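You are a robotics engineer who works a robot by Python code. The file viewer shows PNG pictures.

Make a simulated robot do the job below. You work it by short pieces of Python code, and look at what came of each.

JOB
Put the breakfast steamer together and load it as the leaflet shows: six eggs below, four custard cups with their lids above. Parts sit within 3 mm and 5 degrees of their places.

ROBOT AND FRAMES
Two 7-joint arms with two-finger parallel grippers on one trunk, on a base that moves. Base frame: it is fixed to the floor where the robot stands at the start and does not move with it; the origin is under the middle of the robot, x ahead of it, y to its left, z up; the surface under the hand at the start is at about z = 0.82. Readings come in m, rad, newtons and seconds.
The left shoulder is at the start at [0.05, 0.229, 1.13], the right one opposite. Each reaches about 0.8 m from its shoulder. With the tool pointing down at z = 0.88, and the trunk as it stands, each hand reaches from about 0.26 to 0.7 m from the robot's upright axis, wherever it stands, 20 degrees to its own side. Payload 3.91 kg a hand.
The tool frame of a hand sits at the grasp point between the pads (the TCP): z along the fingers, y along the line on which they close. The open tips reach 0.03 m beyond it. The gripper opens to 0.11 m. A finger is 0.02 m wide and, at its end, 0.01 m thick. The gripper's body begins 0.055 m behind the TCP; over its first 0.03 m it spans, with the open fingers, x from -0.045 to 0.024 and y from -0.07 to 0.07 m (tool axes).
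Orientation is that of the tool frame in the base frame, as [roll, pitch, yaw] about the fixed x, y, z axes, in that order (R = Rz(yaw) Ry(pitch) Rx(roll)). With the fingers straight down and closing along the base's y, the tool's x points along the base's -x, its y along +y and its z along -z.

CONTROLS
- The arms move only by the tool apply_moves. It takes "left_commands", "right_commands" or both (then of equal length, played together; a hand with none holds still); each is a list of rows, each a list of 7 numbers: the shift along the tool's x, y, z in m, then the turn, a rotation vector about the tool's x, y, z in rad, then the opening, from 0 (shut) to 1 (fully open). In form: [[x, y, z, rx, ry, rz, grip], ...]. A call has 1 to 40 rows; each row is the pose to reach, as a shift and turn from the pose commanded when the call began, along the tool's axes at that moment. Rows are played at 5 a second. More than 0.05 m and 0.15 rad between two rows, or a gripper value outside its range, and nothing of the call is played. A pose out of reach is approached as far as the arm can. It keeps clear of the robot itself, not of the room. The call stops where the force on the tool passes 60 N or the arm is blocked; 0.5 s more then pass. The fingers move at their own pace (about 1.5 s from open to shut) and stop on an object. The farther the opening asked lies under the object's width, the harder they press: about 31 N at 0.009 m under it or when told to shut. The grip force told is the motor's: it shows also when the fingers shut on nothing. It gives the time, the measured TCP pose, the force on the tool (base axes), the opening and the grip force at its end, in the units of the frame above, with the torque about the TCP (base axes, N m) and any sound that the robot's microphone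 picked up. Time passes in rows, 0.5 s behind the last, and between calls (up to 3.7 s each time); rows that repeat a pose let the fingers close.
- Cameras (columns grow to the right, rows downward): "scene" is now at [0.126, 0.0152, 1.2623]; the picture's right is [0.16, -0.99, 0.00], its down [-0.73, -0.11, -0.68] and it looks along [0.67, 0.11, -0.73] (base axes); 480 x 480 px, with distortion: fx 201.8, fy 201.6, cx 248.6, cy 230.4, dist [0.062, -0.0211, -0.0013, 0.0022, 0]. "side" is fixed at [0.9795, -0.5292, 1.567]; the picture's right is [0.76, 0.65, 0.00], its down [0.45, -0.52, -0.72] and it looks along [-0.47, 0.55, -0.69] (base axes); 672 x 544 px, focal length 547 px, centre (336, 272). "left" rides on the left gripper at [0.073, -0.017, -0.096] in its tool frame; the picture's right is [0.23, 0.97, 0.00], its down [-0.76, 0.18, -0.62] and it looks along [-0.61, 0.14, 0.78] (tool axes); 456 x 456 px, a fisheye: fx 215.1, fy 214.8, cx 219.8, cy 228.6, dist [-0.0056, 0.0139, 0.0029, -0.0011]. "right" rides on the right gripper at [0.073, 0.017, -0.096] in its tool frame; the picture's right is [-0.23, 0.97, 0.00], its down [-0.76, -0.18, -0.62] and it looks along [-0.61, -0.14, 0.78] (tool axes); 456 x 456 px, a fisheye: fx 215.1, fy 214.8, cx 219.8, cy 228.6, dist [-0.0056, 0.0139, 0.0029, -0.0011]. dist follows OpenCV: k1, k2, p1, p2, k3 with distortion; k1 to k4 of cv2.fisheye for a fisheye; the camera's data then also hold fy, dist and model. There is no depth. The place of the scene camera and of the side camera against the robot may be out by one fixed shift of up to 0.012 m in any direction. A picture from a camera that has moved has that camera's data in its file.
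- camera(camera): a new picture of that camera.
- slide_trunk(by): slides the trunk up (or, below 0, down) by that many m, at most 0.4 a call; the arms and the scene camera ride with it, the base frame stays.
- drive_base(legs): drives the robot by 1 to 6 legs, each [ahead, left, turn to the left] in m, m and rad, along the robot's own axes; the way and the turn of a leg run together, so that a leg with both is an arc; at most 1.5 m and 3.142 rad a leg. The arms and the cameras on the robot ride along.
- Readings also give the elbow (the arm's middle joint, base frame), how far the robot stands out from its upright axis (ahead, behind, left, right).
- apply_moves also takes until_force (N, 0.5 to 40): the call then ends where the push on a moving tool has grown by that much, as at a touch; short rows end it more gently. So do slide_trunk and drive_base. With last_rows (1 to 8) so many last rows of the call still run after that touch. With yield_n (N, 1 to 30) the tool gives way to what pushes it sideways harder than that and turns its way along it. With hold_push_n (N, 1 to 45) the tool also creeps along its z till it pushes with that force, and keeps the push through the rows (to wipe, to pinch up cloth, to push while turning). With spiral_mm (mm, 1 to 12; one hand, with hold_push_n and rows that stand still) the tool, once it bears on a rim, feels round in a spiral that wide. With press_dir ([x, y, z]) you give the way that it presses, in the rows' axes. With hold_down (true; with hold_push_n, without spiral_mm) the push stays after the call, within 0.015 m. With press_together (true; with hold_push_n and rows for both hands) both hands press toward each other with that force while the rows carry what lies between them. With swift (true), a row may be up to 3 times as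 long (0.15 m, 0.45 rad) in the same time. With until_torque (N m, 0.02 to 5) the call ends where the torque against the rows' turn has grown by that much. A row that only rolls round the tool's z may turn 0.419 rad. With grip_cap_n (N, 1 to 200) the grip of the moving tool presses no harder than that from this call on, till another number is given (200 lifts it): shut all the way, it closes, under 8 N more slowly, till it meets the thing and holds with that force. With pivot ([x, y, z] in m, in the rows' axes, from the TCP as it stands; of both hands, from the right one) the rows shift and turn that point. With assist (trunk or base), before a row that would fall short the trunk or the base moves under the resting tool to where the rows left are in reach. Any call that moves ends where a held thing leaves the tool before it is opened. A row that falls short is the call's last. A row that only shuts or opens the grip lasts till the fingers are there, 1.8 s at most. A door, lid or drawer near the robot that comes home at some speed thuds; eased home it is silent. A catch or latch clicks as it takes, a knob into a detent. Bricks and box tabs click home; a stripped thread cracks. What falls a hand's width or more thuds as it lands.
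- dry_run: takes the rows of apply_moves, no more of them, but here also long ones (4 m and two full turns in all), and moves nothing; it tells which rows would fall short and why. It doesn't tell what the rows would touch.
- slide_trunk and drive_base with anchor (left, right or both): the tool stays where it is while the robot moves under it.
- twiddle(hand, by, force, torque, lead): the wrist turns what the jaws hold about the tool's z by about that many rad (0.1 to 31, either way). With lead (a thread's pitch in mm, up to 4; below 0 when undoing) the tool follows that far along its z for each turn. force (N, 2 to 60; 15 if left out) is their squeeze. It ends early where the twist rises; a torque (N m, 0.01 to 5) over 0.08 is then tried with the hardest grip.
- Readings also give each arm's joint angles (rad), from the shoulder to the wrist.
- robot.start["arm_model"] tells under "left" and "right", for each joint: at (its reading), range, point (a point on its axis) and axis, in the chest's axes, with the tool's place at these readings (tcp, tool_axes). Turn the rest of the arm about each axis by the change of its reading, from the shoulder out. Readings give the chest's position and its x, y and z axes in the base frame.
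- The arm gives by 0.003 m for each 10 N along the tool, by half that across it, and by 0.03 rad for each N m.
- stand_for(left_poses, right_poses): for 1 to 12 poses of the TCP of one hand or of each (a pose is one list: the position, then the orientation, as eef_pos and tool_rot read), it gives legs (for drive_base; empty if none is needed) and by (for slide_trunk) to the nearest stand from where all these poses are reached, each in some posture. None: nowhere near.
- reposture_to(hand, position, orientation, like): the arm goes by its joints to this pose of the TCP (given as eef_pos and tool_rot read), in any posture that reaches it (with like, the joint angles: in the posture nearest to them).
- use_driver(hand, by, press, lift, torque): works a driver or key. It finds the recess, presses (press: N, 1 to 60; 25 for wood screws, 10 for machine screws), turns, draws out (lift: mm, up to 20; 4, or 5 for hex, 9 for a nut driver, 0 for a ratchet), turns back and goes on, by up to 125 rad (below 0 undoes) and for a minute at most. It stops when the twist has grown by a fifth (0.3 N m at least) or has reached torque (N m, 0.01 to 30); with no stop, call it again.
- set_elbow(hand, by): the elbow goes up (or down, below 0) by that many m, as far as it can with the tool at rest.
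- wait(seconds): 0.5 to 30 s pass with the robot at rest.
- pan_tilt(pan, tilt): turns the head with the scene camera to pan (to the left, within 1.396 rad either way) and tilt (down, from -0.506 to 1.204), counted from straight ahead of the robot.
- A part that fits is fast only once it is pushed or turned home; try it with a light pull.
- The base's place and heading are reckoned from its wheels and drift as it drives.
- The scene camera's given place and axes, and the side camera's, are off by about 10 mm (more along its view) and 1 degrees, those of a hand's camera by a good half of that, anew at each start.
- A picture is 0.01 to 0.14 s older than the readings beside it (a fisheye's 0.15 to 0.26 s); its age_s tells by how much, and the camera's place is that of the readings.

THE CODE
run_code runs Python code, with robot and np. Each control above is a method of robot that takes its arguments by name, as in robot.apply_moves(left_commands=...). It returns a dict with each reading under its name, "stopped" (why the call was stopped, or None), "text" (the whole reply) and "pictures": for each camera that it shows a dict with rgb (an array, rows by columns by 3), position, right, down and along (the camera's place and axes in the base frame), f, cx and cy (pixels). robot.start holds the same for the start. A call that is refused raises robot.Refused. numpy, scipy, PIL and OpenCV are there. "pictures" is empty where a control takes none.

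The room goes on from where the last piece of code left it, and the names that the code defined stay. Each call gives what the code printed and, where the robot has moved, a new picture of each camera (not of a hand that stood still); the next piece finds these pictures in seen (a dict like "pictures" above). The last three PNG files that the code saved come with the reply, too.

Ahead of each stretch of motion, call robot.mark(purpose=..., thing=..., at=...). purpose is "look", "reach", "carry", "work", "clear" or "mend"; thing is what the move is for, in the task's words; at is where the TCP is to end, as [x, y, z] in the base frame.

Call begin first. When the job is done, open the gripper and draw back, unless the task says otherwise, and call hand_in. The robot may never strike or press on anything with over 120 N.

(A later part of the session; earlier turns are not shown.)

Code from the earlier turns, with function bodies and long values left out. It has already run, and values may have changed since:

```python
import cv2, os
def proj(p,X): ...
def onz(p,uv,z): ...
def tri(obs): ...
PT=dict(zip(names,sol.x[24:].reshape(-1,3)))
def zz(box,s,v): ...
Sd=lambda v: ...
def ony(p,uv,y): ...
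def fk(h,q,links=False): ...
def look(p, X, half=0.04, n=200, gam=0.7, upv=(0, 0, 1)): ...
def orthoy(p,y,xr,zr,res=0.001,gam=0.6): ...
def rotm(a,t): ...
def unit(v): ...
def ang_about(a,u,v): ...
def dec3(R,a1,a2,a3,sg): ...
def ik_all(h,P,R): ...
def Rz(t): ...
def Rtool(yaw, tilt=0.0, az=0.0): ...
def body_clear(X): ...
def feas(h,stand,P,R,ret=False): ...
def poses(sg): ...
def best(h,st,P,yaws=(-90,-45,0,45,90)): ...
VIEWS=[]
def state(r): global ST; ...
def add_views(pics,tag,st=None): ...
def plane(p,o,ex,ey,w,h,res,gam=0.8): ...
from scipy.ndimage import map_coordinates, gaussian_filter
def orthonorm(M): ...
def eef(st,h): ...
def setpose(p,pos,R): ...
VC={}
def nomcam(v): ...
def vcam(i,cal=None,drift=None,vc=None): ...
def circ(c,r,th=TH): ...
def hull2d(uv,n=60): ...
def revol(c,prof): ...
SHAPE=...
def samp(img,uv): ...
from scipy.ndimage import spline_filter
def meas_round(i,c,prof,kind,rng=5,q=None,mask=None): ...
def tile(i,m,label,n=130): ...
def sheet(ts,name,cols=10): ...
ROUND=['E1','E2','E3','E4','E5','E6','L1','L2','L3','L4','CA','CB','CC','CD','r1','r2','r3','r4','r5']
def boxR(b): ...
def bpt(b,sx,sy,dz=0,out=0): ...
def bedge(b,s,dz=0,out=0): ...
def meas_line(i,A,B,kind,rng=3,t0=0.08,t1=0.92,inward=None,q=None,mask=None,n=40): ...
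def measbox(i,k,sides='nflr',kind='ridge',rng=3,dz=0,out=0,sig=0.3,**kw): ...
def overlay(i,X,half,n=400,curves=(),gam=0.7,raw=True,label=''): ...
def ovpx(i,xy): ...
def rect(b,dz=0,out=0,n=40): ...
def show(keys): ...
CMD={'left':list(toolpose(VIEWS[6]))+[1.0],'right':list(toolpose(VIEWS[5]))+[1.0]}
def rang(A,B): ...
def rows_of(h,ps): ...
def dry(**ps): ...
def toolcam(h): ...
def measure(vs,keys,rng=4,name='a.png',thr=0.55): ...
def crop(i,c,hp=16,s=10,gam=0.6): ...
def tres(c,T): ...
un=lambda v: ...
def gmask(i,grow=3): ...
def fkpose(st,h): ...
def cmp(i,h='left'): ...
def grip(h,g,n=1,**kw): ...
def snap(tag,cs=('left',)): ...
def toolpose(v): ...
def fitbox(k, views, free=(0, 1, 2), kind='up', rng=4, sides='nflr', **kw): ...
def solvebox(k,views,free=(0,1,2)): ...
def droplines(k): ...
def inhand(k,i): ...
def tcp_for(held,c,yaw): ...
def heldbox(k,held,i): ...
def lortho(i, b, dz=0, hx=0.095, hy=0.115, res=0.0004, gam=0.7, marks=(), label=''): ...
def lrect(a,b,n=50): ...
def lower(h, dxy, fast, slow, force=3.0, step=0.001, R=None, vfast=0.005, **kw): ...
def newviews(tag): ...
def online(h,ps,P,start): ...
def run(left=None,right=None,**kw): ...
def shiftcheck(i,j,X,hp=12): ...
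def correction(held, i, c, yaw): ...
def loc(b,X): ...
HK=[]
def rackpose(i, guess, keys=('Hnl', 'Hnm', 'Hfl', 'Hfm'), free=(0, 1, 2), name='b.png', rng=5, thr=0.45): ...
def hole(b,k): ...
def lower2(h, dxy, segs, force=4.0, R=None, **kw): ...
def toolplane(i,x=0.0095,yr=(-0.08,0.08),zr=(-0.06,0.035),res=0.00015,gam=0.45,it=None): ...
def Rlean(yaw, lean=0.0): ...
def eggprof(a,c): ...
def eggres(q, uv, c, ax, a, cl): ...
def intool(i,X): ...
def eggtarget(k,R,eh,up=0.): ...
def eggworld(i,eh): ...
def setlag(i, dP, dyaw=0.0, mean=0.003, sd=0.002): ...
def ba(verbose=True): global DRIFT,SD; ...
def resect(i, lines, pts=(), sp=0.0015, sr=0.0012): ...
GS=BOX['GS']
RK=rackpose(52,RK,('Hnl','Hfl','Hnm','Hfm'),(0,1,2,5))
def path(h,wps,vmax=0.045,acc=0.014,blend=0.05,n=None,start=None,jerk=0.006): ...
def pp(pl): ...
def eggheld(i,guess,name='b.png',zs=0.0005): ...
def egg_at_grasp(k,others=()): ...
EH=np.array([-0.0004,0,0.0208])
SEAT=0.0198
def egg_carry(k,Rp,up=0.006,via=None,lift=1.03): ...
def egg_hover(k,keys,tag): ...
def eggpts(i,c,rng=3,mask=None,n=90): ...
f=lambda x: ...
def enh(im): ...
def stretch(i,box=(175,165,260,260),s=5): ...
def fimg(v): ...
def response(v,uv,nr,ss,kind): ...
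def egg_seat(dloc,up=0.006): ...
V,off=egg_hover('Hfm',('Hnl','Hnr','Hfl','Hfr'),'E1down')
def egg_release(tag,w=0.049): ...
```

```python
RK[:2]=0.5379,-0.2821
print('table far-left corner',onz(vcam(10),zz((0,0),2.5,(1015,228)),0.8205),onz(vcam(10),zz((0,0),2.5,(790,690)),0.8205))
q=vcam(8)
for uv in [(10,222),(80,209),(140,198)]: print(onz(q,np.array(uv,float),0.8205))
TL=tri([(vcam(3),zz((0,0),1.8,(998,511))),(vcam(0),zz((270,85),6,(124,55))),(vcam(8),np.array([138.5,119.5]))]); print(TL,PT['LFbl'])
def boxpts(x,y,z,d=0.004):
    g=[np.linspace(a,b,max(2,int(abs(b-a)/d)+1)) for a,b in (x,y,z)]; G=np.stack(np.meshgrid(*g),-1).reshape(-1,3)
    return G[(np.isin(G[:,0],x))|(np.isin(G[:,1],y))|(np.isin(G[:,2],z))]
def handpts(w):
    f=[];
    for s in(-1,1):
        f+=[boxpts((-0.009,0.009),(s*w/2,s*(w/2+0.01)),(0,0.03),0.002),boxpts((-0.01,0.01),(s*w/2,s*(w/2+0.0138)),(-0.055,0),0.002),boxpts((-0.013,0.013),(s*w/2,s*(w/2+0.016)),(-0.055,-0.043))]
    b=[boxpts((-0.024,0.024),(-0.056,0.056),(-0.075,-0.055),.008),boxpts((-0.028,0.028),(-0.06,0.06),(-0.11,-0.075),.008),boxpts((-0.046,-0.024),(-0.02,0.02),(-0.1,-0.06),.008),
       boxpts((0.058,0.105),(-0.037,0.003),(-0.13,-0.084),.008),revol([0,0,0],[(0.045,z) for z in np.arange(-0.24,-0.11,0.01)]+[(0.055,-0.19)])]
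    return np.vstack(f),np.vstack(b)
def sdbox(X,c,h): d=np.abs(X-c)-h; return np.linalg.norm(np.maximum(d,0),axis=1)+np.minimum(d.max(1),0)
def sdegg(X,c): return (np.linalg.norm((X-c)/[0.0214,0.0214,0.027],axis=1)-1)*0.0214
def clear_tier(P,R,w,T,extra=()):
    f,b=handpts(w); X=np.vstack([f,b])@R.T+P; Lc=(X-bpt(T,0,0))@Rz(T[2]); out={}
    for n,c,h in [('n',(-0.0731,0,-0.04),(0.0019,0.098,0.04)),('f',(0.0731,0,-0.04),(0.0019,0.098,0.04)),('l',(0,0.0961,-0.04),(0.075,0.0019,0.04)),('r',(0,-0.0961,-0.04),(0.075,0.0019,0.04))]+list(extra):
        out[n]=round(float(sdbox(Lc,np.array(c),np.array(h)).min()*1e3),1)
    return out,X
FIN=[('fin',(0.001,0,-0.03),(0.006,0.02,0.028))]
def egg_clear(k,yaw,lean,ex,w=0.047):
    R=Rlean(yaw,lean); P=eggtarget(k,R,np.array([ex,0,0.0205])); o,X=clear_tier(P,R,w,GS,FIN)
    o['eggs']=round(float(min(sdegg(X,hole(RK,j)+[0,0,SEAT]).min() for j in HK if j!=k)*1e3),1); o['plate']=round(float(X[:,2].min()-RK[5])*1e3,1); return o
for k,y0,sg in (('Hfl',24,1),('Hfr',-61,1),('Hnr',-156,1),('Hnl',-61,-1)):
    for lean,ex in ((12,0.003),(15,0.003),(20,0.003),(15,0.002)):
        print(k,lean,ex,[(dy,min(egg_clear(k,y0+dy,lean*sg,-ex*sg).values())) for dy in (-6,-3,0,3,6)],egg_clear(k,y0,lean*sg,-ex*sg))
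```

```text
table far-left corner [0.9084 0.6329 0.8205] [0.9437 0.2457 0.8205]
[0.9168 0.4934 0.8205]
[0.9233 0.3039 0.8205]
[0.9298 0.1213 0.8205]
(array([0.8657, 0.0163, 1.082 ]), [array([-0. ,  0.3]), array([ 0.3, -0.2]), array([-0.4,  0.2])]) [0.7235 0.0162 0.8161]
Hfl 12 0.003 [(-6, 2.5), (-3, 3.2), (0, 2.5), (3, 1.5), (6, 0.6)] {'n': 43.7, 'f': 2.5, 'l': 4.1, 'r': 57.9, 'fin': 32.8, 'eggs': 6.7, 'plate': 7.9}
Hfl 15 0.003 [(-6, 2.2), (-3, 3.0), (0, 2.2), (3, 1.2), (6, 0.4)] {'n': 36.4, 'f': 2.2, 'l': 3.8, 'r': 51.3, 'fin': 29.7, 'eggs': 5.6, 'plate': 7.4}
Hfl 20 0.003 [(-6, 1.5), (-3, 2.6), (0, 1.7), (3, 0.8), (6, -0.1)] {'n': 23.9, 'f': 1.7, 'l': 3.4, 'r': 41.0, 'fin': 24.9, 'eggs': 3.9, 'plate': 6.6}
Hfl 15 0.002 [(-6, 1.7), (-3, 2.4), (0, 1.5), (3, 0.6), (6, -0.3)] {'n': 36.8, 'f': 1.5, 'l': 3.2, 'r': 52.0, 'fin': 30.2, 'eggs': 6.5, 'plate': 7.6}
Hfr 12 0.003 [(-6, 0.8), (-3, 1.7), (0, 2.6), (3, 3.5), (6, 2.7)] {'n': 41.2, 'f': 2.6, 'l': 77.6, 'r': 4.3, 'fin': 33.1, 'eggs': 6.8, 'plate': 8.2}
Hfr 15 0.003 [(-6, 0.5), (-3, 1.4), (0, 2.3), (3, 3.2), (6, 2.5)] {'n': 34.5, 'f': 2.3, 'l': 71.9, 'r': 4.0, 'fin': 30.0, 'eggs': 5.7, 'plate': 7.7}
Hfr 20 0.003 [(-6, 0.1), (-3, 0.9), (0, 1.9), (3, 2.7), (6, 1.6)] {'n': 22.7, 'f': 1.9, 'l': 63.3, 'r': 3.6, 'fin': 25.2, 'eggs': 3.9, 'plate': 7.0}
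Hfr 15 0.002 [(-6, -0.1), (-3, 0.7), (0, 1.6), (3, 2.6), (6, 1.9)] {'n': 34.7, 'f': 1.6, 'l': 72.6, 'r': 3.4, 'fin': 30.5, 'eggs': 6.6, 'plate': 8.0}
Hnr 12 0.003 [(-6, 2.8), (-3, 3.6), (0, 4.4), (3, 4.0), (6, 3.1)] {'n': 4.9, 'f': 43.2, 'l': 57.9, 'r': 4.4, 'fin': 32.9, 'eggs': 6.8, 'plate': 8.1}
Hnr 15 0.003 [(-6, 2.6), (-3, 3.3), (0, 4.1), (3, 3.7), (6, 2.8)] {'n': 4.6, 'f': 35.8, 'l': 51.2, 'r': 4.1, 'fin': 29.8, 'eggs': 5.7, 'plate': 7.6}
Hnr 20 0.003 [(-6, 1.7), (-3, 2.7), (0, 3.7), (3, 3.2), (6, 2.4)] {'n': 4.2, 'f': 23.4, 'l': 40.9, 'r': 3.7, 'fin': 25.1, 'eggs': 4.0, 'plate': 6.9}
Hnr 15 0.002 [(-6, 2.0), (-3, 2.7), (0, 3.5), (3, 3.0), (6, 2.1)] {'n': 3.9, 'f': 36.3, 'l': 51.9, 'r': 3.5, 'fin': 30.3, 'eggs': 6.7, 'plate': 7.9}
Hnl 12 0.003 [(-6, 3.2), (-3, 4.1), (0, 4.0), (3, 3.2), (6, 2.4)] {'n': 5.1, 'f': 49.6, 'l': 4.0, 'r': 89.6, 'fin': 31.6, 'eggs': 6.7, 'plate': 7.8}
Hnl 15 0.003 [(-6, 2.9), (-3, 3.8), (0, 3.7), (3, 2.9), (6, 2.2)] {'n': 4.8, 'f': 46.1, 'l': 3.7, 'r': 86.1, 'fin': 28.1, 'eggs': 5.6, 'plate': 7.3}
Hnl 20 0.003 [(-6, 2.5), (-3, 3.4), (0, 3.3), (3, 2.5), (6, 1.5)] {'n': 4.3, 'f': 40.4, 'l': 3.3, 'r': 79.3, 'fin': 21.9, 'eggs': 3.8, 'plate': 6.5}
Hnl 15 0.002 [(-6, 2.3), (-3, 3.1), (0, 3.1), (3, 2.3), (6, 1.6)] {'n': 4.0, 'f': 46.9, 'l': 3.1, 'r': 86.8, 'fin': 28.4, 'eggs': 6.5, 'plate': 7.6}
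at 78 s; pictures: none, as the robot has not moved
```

```python
LEAFN=None
def clear_room(P,R,w,skip=()):
    f,b=handpts(w); X=np.vstack([f,b])@R.T+P; o={}
    o['backwall']=float((0.93-0.03*(X[:,1]-0.06)-X[:,0]).min()); o['leftwall']=float((0.62-X[:,1]).min())
    tl=np.array([0.8657,0.0163,1.082]); bl=np.array([0.7235,0.0162,0.82]); ey=unit(tl-bl); ex=unit([0.022,-1,0]); ez=np.cross(ex,ey); Lc=(X-bl)@np.array([ex,ey,ez]).T; H=np.linalg.norm(tl-bl)
    o['leaflet']=float(sdbox(Lc,np.array([0.213,H/2,0]),np.array([0.213,H/2,0.003])).min())
    for k in PT:
        if k in skip or k in GONE or k not in ROUND: continue
        if k[0]=='E': o[k]=float(sdegg(X,PT[k]).min())
        if k[0] in 'CL': o[k]=float(np.maximum(np.hypot(*(X[:,:2]-PT[k][:2]).T)-0.026,X[:,2]-PT[k][2]-(0.018 if k[0]=='L' else 0.001)).min())
    o['table']=float(X[:,2].min()-0.8205)
    return o,X
GONE={'E1','E2'}
def check(pl,skip=(),T=None,extra=(),every=1):
    best={}
    for j,(P,R,g) in enumerate(pl):
        o,X=clear_room(P,R,max(g*0.11,0.0),skip)
        if T is not None: o.update({'tier_'+k:v/1e3 for k,v in clear_tier(P,R,g*0.11,T,extra)[0].items()})
        for k,v in o.items():
            if k not in best or v<best[k][0]: best[k]=(v,j)
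    print('clear mm',{k:(round(v*1e3),j) for k,(v,j) in sorted(best.items(),key=lambda t:t[1][0])[:7]})
def egg_reach(k,yaw,lean,ex,via=None,hi=0.99):
    Rg=Rlean(yaw,lean); Pg=PT[k]-Rg@np.array([ex,0,0.0205]); P,R,g=CMD['left']
    w=[((P[0],P[1],1.03),)]+([via] if via else [])+[(Pg-Rg[:,2]*(hi-Pg[2]),Rg,0.565),(Pg,)]
    pl=path('left',w,blend=[0.025]+([0.15] if via else [])+[0.045]); check(pl,(k,),GS,FIN); return Pg,pl
Pg,pl=egg_reach('E4',20,12,-0.003); d=dry(left=pl)
if 'every row' in d['text']:
    robot.mark(purpose='reach',thing='egg',at=Pg.tolist())
    r=run(left=pl)
```

```text
clear mm {'table': (15, 23), 'tier_f': (21, 0), 'tier_fin': (24, 0), 'tier_l': (28, 5), 'E5': (35, 23), 'tier_r': (56, 0), 'E3': (57, 23)}
dry {'left': 24} every row is in reach
t 83.5 left 24 rows at [0.8219 0.3997 0.8665] err mm [-1.3  0.1 -0.5] deg [-0.05 -0.11  0.01] F [-0.5, 0.1, 0.3] T [-0.01, -0.04, 0.01] w 0.0611 0.0 q [1.539, 1.382, -1.822, 0.949, 1.658, -1.14, 0.367] elb [0.4952, 0.3656, 1.1201] chest 1.1253
at 83 s; pictures: scene, left, side
```

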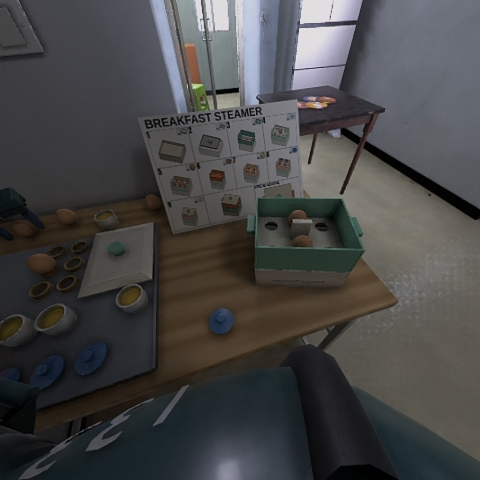

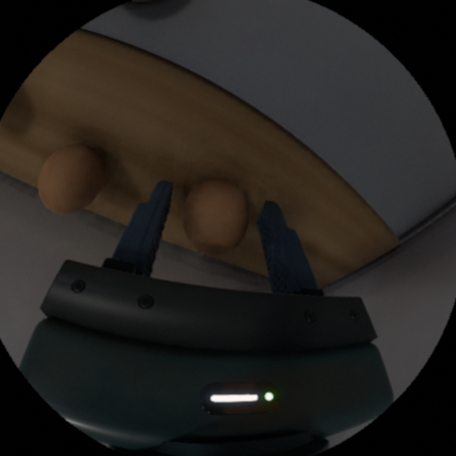

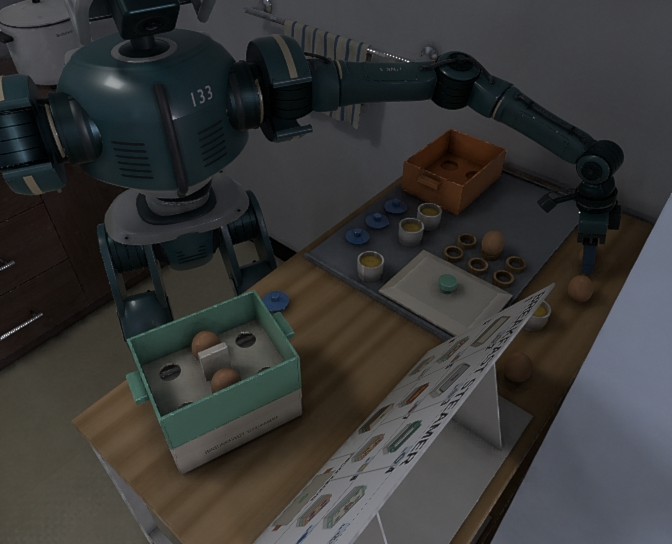

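```python
il,t0=egg_at_grasp('E4',['E5'])
def egg_close(tag,t0):
    r=grip('left',0.0,grip_cap_n=7); i2,=snap(tag); return eggheld(i2,t0)
if abs(t0[1])<0.0007: t1=egg_close('E4held',t0)
```

```text
E4grasp {'scene': 86, 'right': 87, 'left': 88, 'side': 89}
88 fused [0.8227 0.3998 0.8666] eef- [-0.8 -0.1 -0.1] fk- [ 0.3 -0.5 -0.4] [-0.04  0.    0.02] cmd- [ 0.5 -0.2  0.5] [0.04 0.13 0.  ]
E4 [0.8306 0.4023 0.8481] sd [0.5 0.5 1.1]
E5 [0.8518 0.3044 0.8477] sd [0.5 0.5 1.1]
by adjustment [-4.62 -0.34 20.23]
egg in tool [-4.57  0.01 20.22] inl 0.58 rms 0.22
t 85.0 left 1 rows at [0.8219 0.3999 0.8664] err mm [-1.3  0.3 -0.6] deg [-0.05 -0.11  0.01] F [0.4, 0.3, 0.1] T [0.01, 0.0, 0.0] w 0.0421 6.2 q [1.538, 1.382, -1.822, 0.948, 1.658, -1.14, 0.367] elb [0.4903, 0.3644, 1.1199] chest 1.1253
['left_mean force: [0.08, 0.13, -0.06]']
view 90 left E4held
egg in tool [-5.35  0.25 21.14] inl 0.37 rms 0.31
at 85 s; pictures: scene, left, side, c.png, b.png
```

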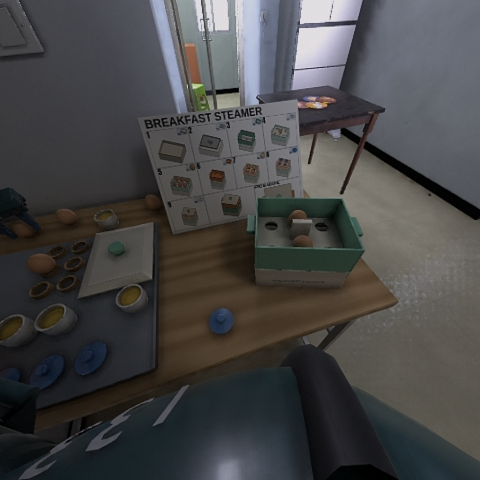

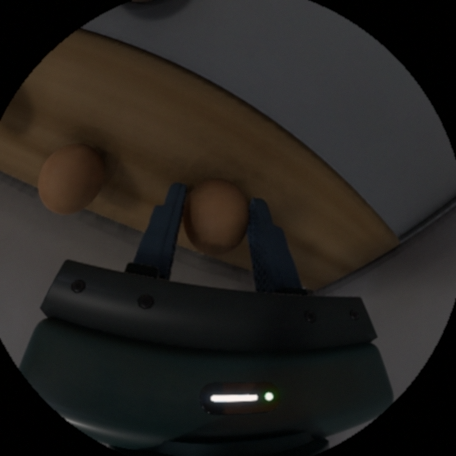

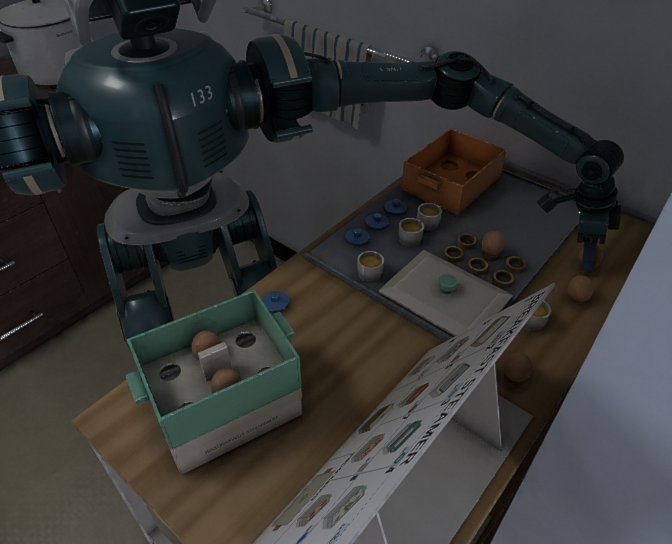

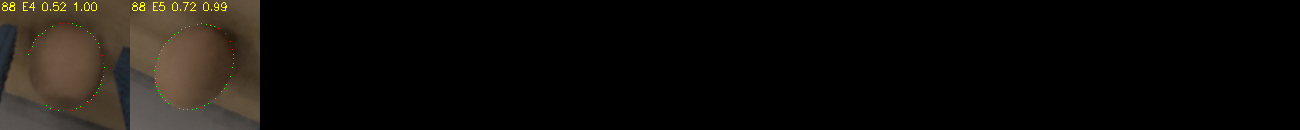

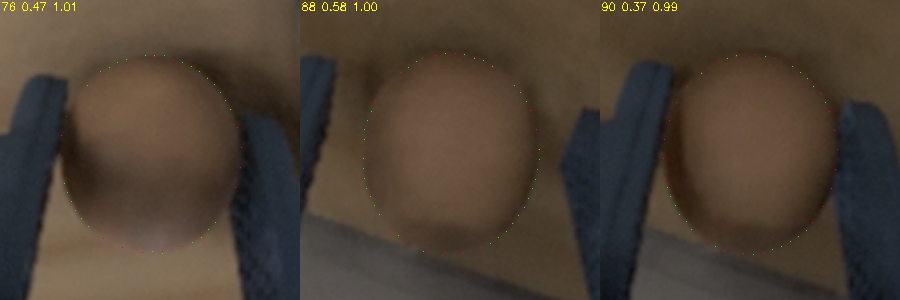

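```python
EH=np.array([-0.0047,0,0.0204]); GONE.add('E4'); SEAT=0.02
def egg_carry(k,Rp,up=0.006,via=None,lift=1.02):
    Pp=eggtarget(k,Rp,EH,up); P=CMD['left'][0]
    w=[((P[0],P[1],lift),)]+([via] if via else [])+[((Pp[0],Pp[1],1.06),Rp),(Pp,)]
    pl=path('left',w,blend=[0.07]+([0.15] if via else [])+[0.025],vmax=0.042,acc=0.009,jerk=0.004)
    check([(a,b,0.043/0.11) for a,b,_ in pl],(),GS,FIN); return Pp,pl
print(egg_clear('Hfl',21,12,EH[0]))
Pp,pl=egg_carry('Hfl',Rlean(21,12)); d=dry(left=pl); pp(pl[-9:])
if 'every row' in d['text']:
    robot.mark(purpose='carry',thing='egg',at=(Pp-[0,0,0.006]).tolist())
    r=run(left=pl)
```

```text
{'n': 41.9, 'f': 4.8, 'l': 4.3, 'r': 59.8, 'fin': 31.0, 'eggs': 3.9, 'plate': 7.7}
clear mm {'tier_l': (6, 23), 'tier_f': (6, 23), 'table': (20, 0), 'tier_fin': (31, 26), 'E5': (45, 0), 'tier_n': (48, 26), 'E3': (59, 0)}
dry {'left': 27} every row is in reach
[[ 0.623 -0.139  1.054 20.841  0.   ]
 [ 0.609 -0.178  1.056 20.902  0.   ]
 [ 0.594 -0.217  1.058 20.962  0.   ]
 [ 0.586 -0.241  1.032 21.     0.   ]
 [ 0.586 -0.241  0.998 21.     0.   ]
 [ 0.586 -0.241  0.973 21.     0.   ]
 [ 0.586 -0.241  0.958 21.     0.   ]
 [ 0.586 -0.241  0.951 21.     0.   ]
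 [ 0.586 -0.241  0.95  21.     0.   ]]
t 90.9 left 27 rows at [ 0.5854 -0.2407  0.9507] err mm [-0.3  0.1  1. ] deg [ 0.06 -0.07  0.18] F [0.1, -0.4, -0.2] T [0.01, -0.02, 0.01] w 0.0421 5.7 q [1.712, 0.229, -1.714, 1.58, 1.532, -1.578, 2.155] elb [0.5903, 0.042, 1.1658] chest 1.1249
at 91 s; pictures: scene, left, side
```

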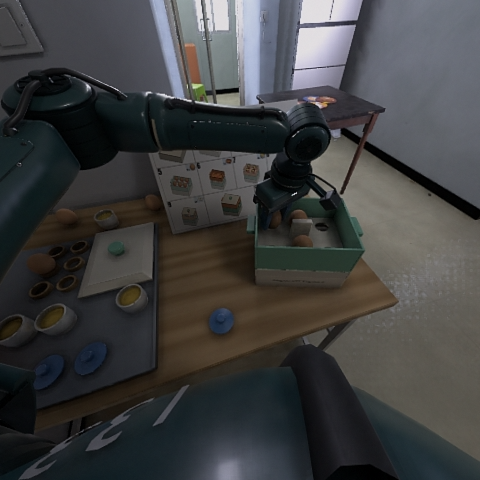

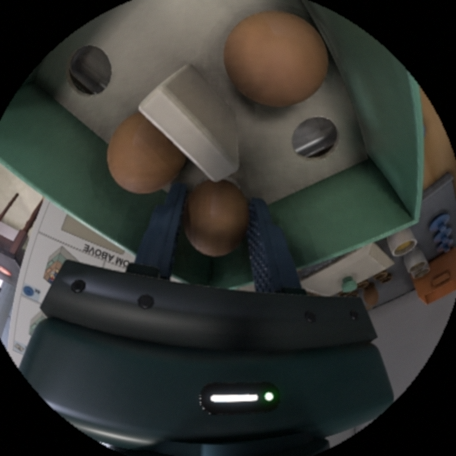

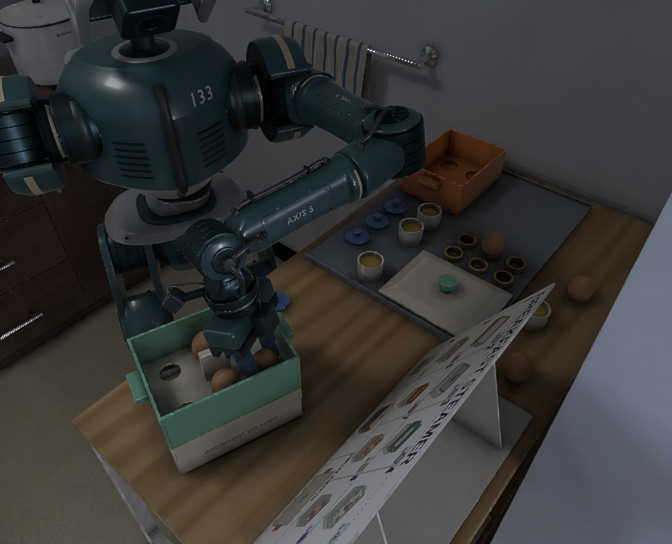

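```python
V,off=egg_hover('Hfl',('Hnl','Hnr','Hfr'),'E4hover')
def placed(i,ks):
    for k in ks:
        c=hole(RK,k)+[0,0,SEAT]; m=meas_round(i,c,*SHAPE['E'],rng=3,mask=gmask(i,2))
        if m: print(k,'seen off its place by',((loc(RK,onz(vcam(i),m['uv'],c[2]))-loc(RK,c))*1e3).round(2),'inl',round(m['inl'],2),'scale',round(m['scale'],3))
placed(V['left'],('Hnm','Hfm'))
```

```text
E4hover {'scene': 91, 'right': 92, 'left': 93, 'side': 94}
93 fused [ 0.5853 -0.2406  0.9501] eef- [ 0.1 -0.1  0.6] fk- [ 0.3  0.6 -1.1] [ 0.05  0.01 -0.02] cmd- [ 0.4 -0.2 -0.4] [-0.11  0.1  -0.14]
by readings: egg off hole [-0.4405  0.1233  6.3924]
rack [ 0.5373 -0.2815] yaw -18.55 0.9048593039428703 [ 0.1  0.1 -0.1 -0.1 -0.   0. ]
by holes: egg off hole [ 0.3218 -0.204   6.3924]
Hnm seen off its place by [-0.76  0.61  0.  ] inl 0.87 scale 1.011
Hfm seen off its place by [0.22 0.55 0.  ] inl 0.63 scale 1.01
at 91 s; pictures: c.png, a.png
```

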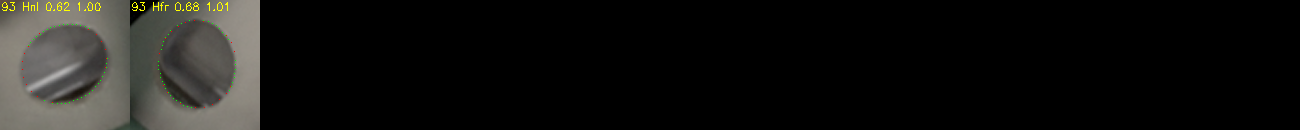

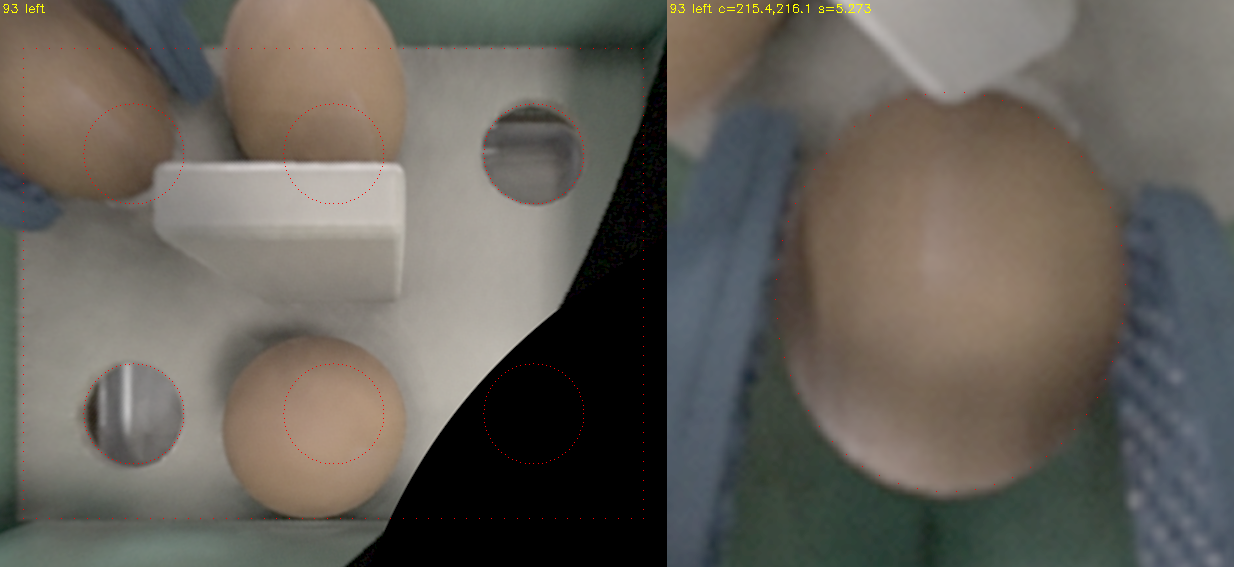

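```python
r=egg_seat((-0.0001,0.0002))
def afterdown(k,keys,tag,others=()):
    global V
    ids=snap(tag); il=ids[0]; VC[il]=np.zeros(6); V={'left':il}; e=eggworld(il,EH); cmp(il)
    o1=loc(RK,e)-loc(RK,hole(RK,k))-[0,0,SEAT]; print('by readings',o1*1e3)
    try:
        b=rackpose(il,RK,keys,(0,1),'c.png',4,0.35); o2=loc(b,e)-loc(b,hole(b,k))-[0,0,SEAT]; print('by holes',o2*1e3)
    except Exception: o2=o1
    placed(il,others); return (o1+o2)/2
off=afterdown('Hfl',('Hnl','Hfr'),'E4down',('Hnm','Hfm'))
if r['stopped'] and np.abs(off[:2]).max()<0.001 and off[2]<0.0015: egg_release('E4rel',0.0475)
```

```text
t 93.1 left 11 rows at [ 0.5859 -0.2406  0.9436] err mm [ 0.2 -0.   0. ] deg [ 0.1  -0.18  0.18] F [-0.1, 0.5, -0.5] T [0.01, 0.0, -0.03] w 0.0421 5.6 q [1.702, 0.229, -1.717, 1.58, 1.522, -1.573, 2.159] elb [0.5907, 0.0407, 1.1629] chest 1.1249
STOPPED stopped in row 9 (left hand): the force on the tool changed by as much as was asked; the commanded pose now lies on the row's line, as far along as the tool got
egg now [39.1507 60.3125 19.7953]
view 95 left E4down
95 fused [ 0.5862 -0.2403  0.9443] eef- [-0.3 -0.3 -0.7] fk- [-0.4  0.3 -0.2] [-0.02  0.04  0.06] cmd- [-0.6 -0.2 -0.7] [-0.17  0.15 -0.19]
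by readings [0.3774 0.6965 0.5959]
rack [ 0.5376 -0.2815] yaw -18.55 0.9048593039428703 [-0.   0.9 -0.1 -0.4 -0.   0. ]
by holes [0.8963 0.2268 0.5959]
Hnm seen off its place by [-0.12  0.25  0.  ] inl 0.85 scale 1.008
Hfm seen off its place by [0.29 0.54 0.  ] inl 0.55 scale 1.008
t 93.6 left 1 rows at [ 0.5859 -0.2406  0.9435] err mm [ 0.2 -0.  -0.1] deg [ 0.06 -0.07  0.18] F [0.4, 0.6, 0.2] T [0.0, -0.02, 0.03] w 0.0473 0.0 q [1.702, 0.229, -1.717, 1.58, 1.522, -1.573, 2.159] elb [0.5907, 0.0407, 1.1629] chest 1.1249
['left_mean force: [-0.31, 0.11, 0.2]']
view 96 left E4rel
egg moved px [-0.04 -0.62]
at 94 s; pictures: scene, left, side, c.png, b.png
```

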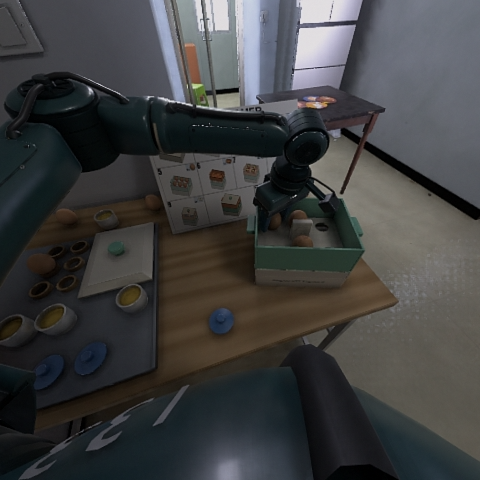

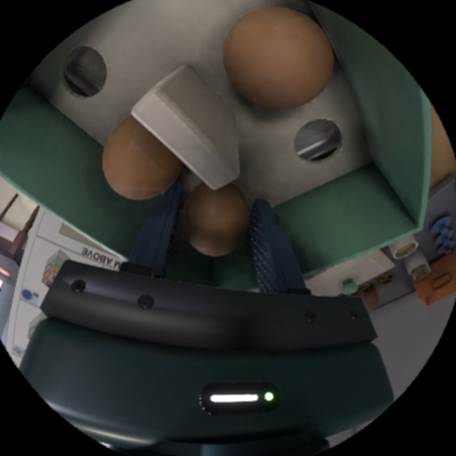

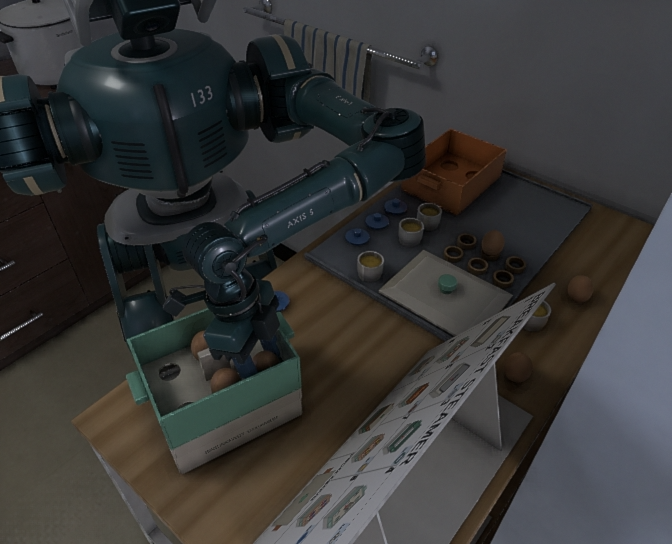

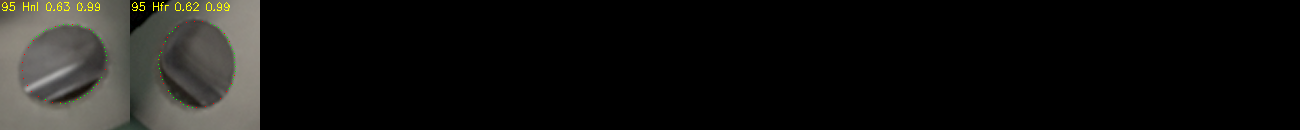

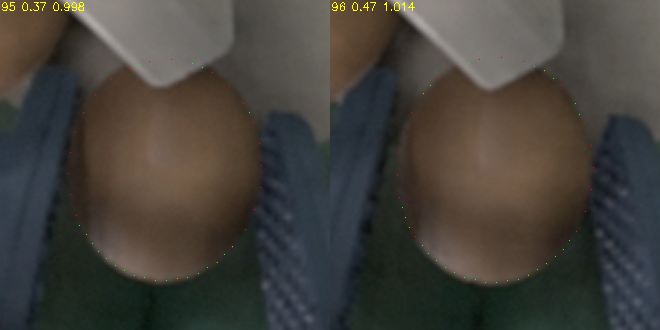

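```python
RK[:2]=0.5377,-0.2819
def egg_reach(k,yaw,lean,ex,via=None,hi=0.99,acc=0.011):
    Rg=Rlean(yaw,lean); Pg=PT[k]-Rg@np.array([ex,0,0.0205]); P,R,g=CMD['left']
    w=[((P[0],P[1],1.035),)]+([via] if via else [])+[(Pg-Rg[:,2]*(hi-Pg[2]),Rg,0.565),(Pg,)]
    pl=path('left',w,blend=[0.025]+([0.15] if via else [])+[0.045],acc=acc); check(pl,(k,),GS,FIN); return Pg,pl
Pg,pl=egg_reach('E5',0,12,-0.0025); d=dry(left=pl); pp(pl[:5])
if 'every row' in d['text']:
    robot.mark(purpose='reach',thing='egg',at=Pg.tolist())
    r=run(left=pl)
```

```text
clear mm {'tier_l': (4, 0), 'tier_f': (5, 0), 'table': (16, 21), 'tier_fin': (32, 0), 'CD': (38, 19), 'backwall': (44, 21), 'tier_n': (48, 0)}
dry {'left': 22} every row is in reach
[[ 0.586 -0.241  0.95  21.     0.432]
 [ 0.586 -0.241  0.967 21.     0.432]
 [ 0.586 -0.241  0.995 21.     0.432]
 [ 0.59  -0.23   1.029 20.673  0.434]
 [ 0.608 -0.189  1.031 19.032  0.444]]
t 98.3 left 22 rows at [0.8448 0.3041 0.8672] err mm [-0.3 -0.3 -0. ] deg [-0.15 -0.03 -0.12] F [-0.1, 0.2, 0.0] T [-0.01, 0.0, 0.02] w 0.0621 0.1 q [1.539, 1.29, -1.791, 1.058, 1.648, -1.145, 0.211] elb [0.514, 0.3456, 1.1165] chest 1.1242
at 98 s; pictures: scene, left, side
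```

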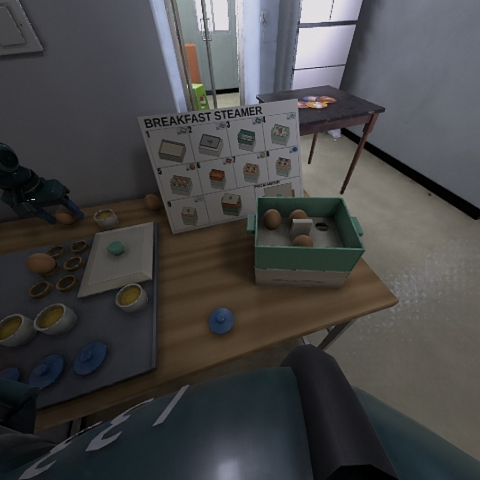

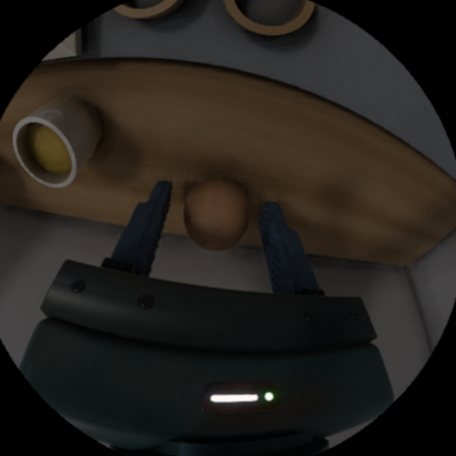

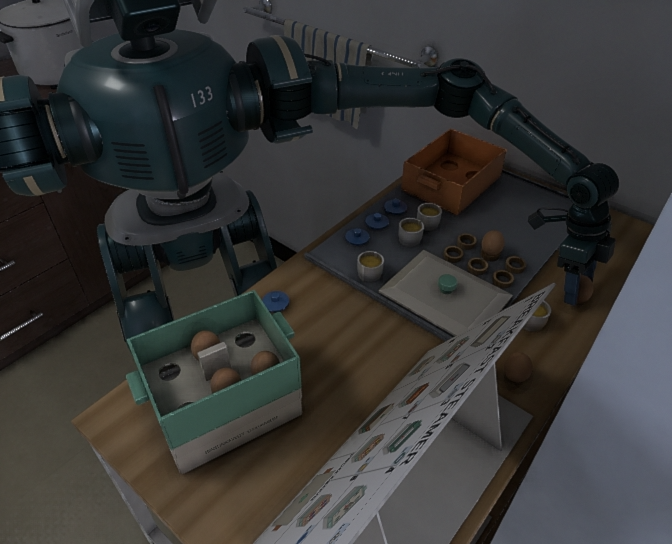

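```python
il,t0=egg_at_grasp('E5',['CD','E6'])
if abs(t0[1])<0.0007 and abs(t0[0]+0.003)<0.002: t1=egg_close('E5held',t0)
```

```text
E5grasp {'scene': 97, 'right': 98, 'left': 99, 'side': 100}
99 fused [0.8446 0.3048 0.8671] eef- [ 0.2 -0.7  0.1] fk- [ 0.4 -0.1 -0.5] [-0.02  0.11  0.03] cmd- [ 0.5 -0.3  0.1] [ 0.22 -0.03  0.16]
E5 [0.8515 0.3045 0.8475] sd [0.5 0.4 1.1]
CD [0.8168 0.1954 0.8582] sd [0.7 0.5 1.2]
E6 [0.8505 0.0667 0.8477] sd [0.7 0.6 1.1]
by adjustment [-2.28 -0.13 21.31]
egg in tool [-2.99  0.15 22.39] inl 0.65 rms 0.34
t 100.1 left 1 rows at [0.8448 0.304  0.8672] err mm [-0.3 -0.4 -0. ] deg [-0.15 -0.03 -0.12] F [-0.4, -0.2, -0.8] T [0.02, 0.04, -0.01] w 0.042 7.3 q [1.539, 1.29, -1.789, 1.058, 1.646, -1.145, 0.211] elb [0.514, 0.3456, 1.1165] chest 1.1242
['left_mean force: [0.0, 0.03, 0.17]']
view 101 left E5held
egg in tool [-4.36  0.52 22.8 ] inl 0.45 rms 0.17
at 100 s; pictures: scene, left, side, c.png, b.png
```

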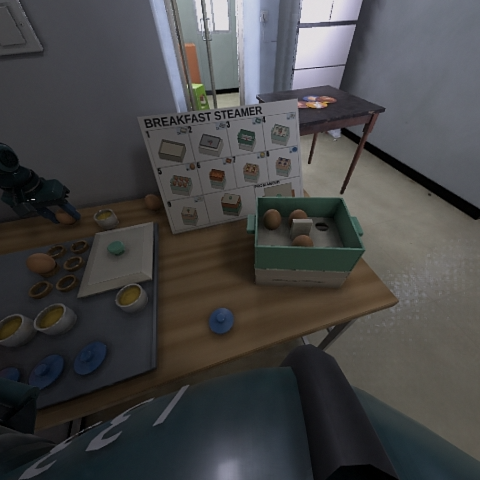

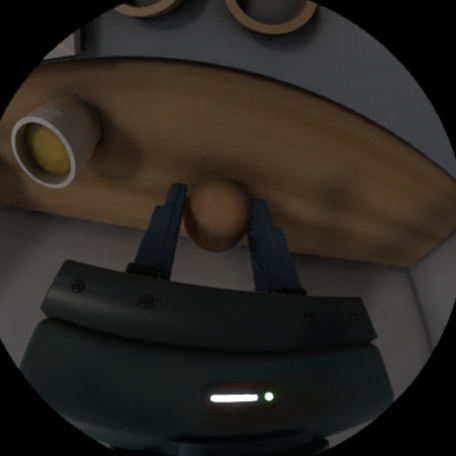

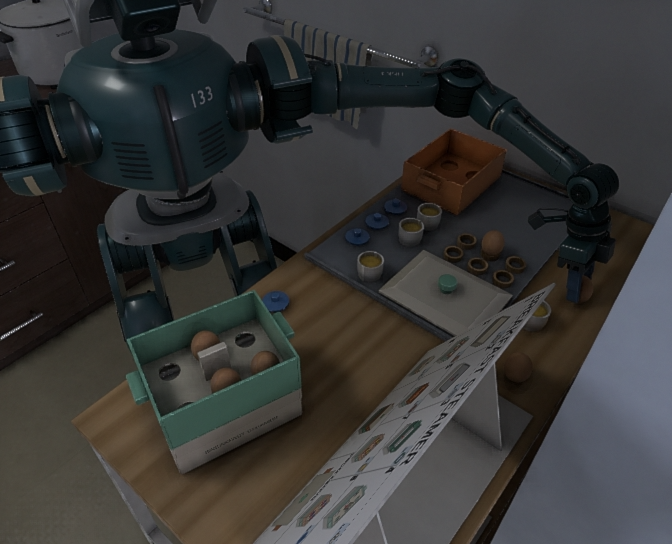

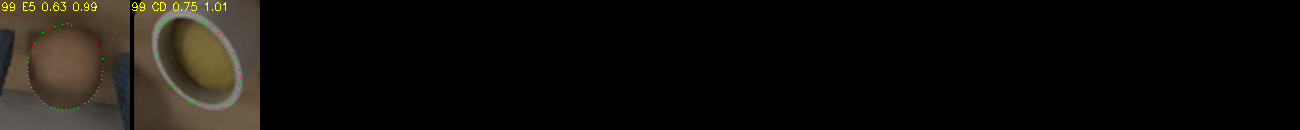

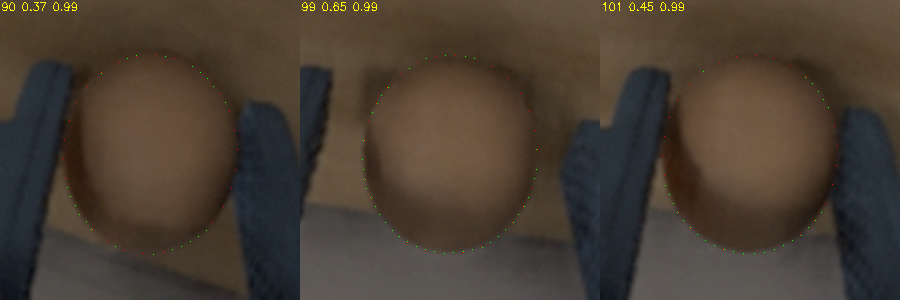

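```python
def held_egg(i,k):
    P,R=toolpose(VIEWS[i]); t=eggheld(i,R.T@(PT[k]-P),zs=0.00003); t[1]=0; return t
EH=held_egg(101,'E5'); GONE.add('E5')
print(egg_clear('Hfr',-58,12,EH[0]))
Pp,pl=egg_carry('Hfr',Rlean(-58,12)); d=dry(left=pl)
if 'every row' in d['text']:
    robot.mark(purpose='carry',thing='egg',at=(Pp-[0,0,0.006]).tolist())
    r=run(left=pl)
```

```text
egg in tool [-2.71  0.15 20.85] inl 0.48 rms 0.31
{'n': 41.5, 'f': 3.7, 'l': 82.0, 'r': 3.4, 'fin': 32.4, 'eggs': 5.7, 'plate': 8.5}
clear mm {'tier_r': (5, 24), 'tier_f': (5, 24), 'table': (20, 0), 'tier_fin': (33, 27), 'backwall': (44, 0), 'tier_n': (48, 27), 'CD': (48, 0)}
dry {'left': 28} every row is in reach
t 105.9 left 28 rows at [ 0.5502 -0.3444  0.9513] err mm [-1.7  0.9  0.4] deg [-0.16 -0.14  0.16] F [0.1, -0.4, -0.8] T [-0.02, 0.01, 0.02] w 0.042 7.5 q [1.691, 0.04, -1.681, 1.379, 1.559, -1.339, 0.782] elb [0.5681, -0.0118, 1.1611] chest 1.1227
at 106 s; pictures: scene, left, side, b.png
```

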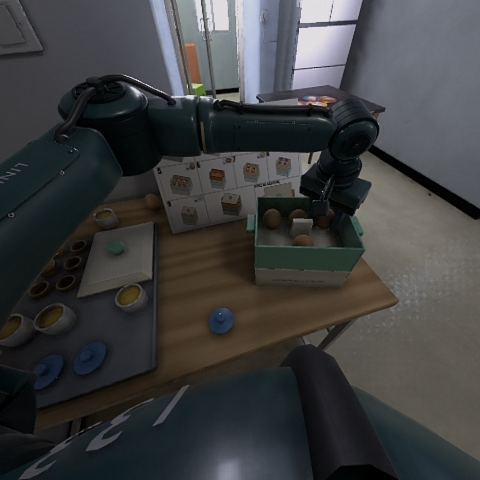

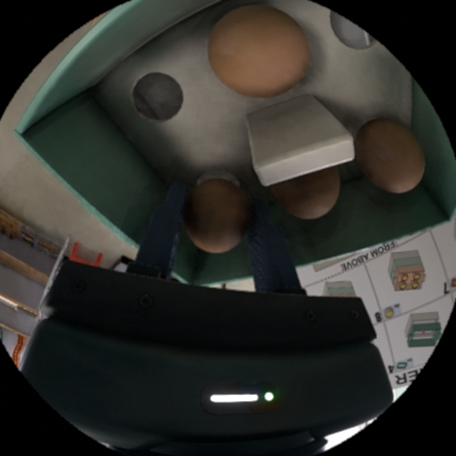

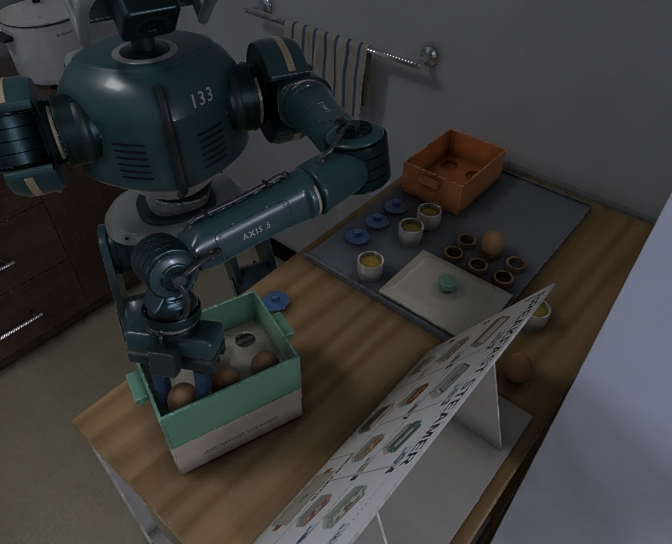

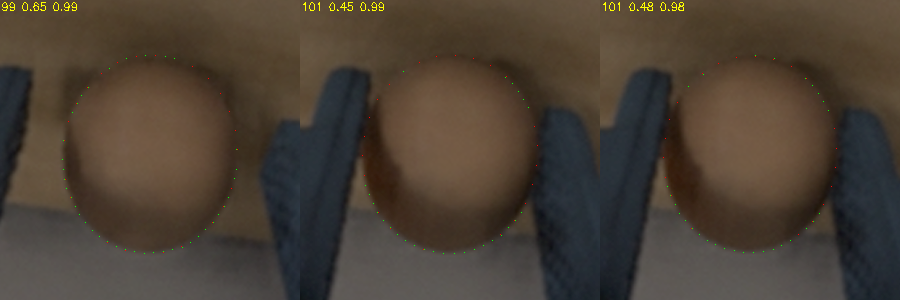

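```python
V,off=egg_hover('Hfr',('Hnl','Hnr'),'E5hover'); placed(V['left'],('Hnm','Hfm','Hfl'))
```

```text
E5hover {'scene': 102, 'right': 103, 'left': 104, 'side': 105}
104 fused [ 0.5507 -0.3447  0.9511] eef- [-0.5  0.3  0.2] fk- [ 0.4 -0.4 -0.3] [ 0.03  0.02 -0.06] cmd- [ 1.2 -0.6 -0.2] [ 0.15  0.14 -0.06]
by readings: egg off hole [-1.2348  0.1798  6.216 ]
rack [ 0.5375 -0.2812] yaw -18.55 0.9048593039428703 [-0.  0. -0.  0.]
by holes: egg off hole [-0.7688 -0.4239  6.216 ]
Hnm seen off its place by [-0.4  -0.85  0.  ] inl 0.9 scale 0.986
Hfm seen off its place by [-1.56 -0.46  0.  ] inl 0.57 scale 0.991
Hfl seen off its place by [-2.03 -0.85  0.  ] inl 0.57 scale 1.01
at 106 s; pictures: c.png, a.png
```

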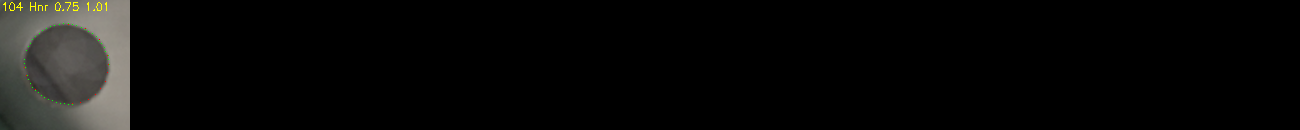

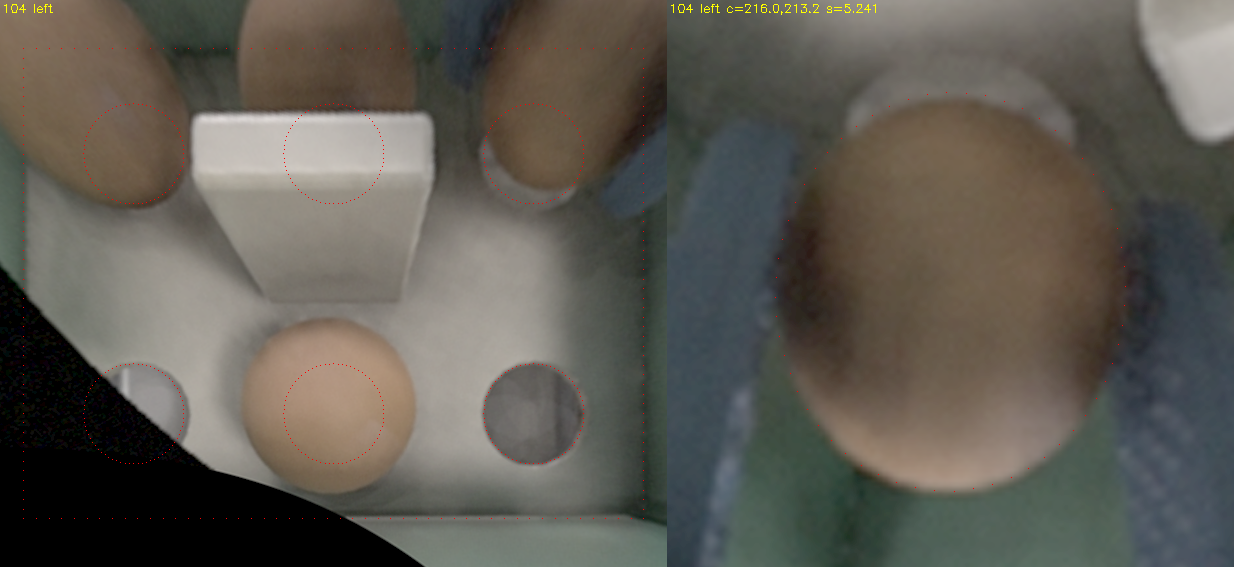

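```python
r=egg_seat((0.0001,0.0004))
off=afterdown('Hfr',('Hnr',),'E5down',('Hnm','Hfm','Hfl'))
if r['stopped'] and np.abs(off[:2]).max()<0.001 and off[2]<0.0015: egg_release('E5rel',0.047)
```

```text
t 108.1 left 11 rows at [ 0.5519 -0.3443  0.9448] err mm [-0.2  0.6  0. ] deg [-0.16 -0.14  0.16] F [-0.4, -0.7, 0.6] T [0.02, 0.02, -0.01] w 0.042 7.2 q [1.679, 0.042, -1.684, 1.379, 1.548, -1.332, 0.784] elb [0.569, -0.0144, 1.1553] chest 1.1227
STOPPED stopped in row 8 (left hand): the force on the tool changed by as much as was asked; the commanded pose now lies on the row's line, as far along as the tool got
egg now [ 38.7747 -59.1007  20.1365]
view 106 left E5down
106 fused [ 0.5518 -0.3443  0.9452] eef- [ 0.1  0.  -0.4] fk- [ 0.2 -0.5  0.1] [-0.03  0.04  0.  ] cmd- [ 0.3 -0.6 -0.4] [ 0.17  0.12 -0.13]
by readings [-0.2802  0.8405  0.2617]
rack [ 0.5382 -0.2825] yaw -18.55 0.9048593039428703 [ 0. -0.  0. -0.]
by holes [-0.8995  1.2501  0.2617]
Hnm seen off its place by [ 0.47 -1.07  0.  ] inl 0.85 scale 1.0
Hfm seen off its place by [ 0.57 -0.24  0.  ] inl 0.48 scale 0.999
Hfl seen off its place by [0.61 0.6  0.  ] inl 0.73 scale 0.996
at 108 s; pictures: scene, left, side, c.png
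```

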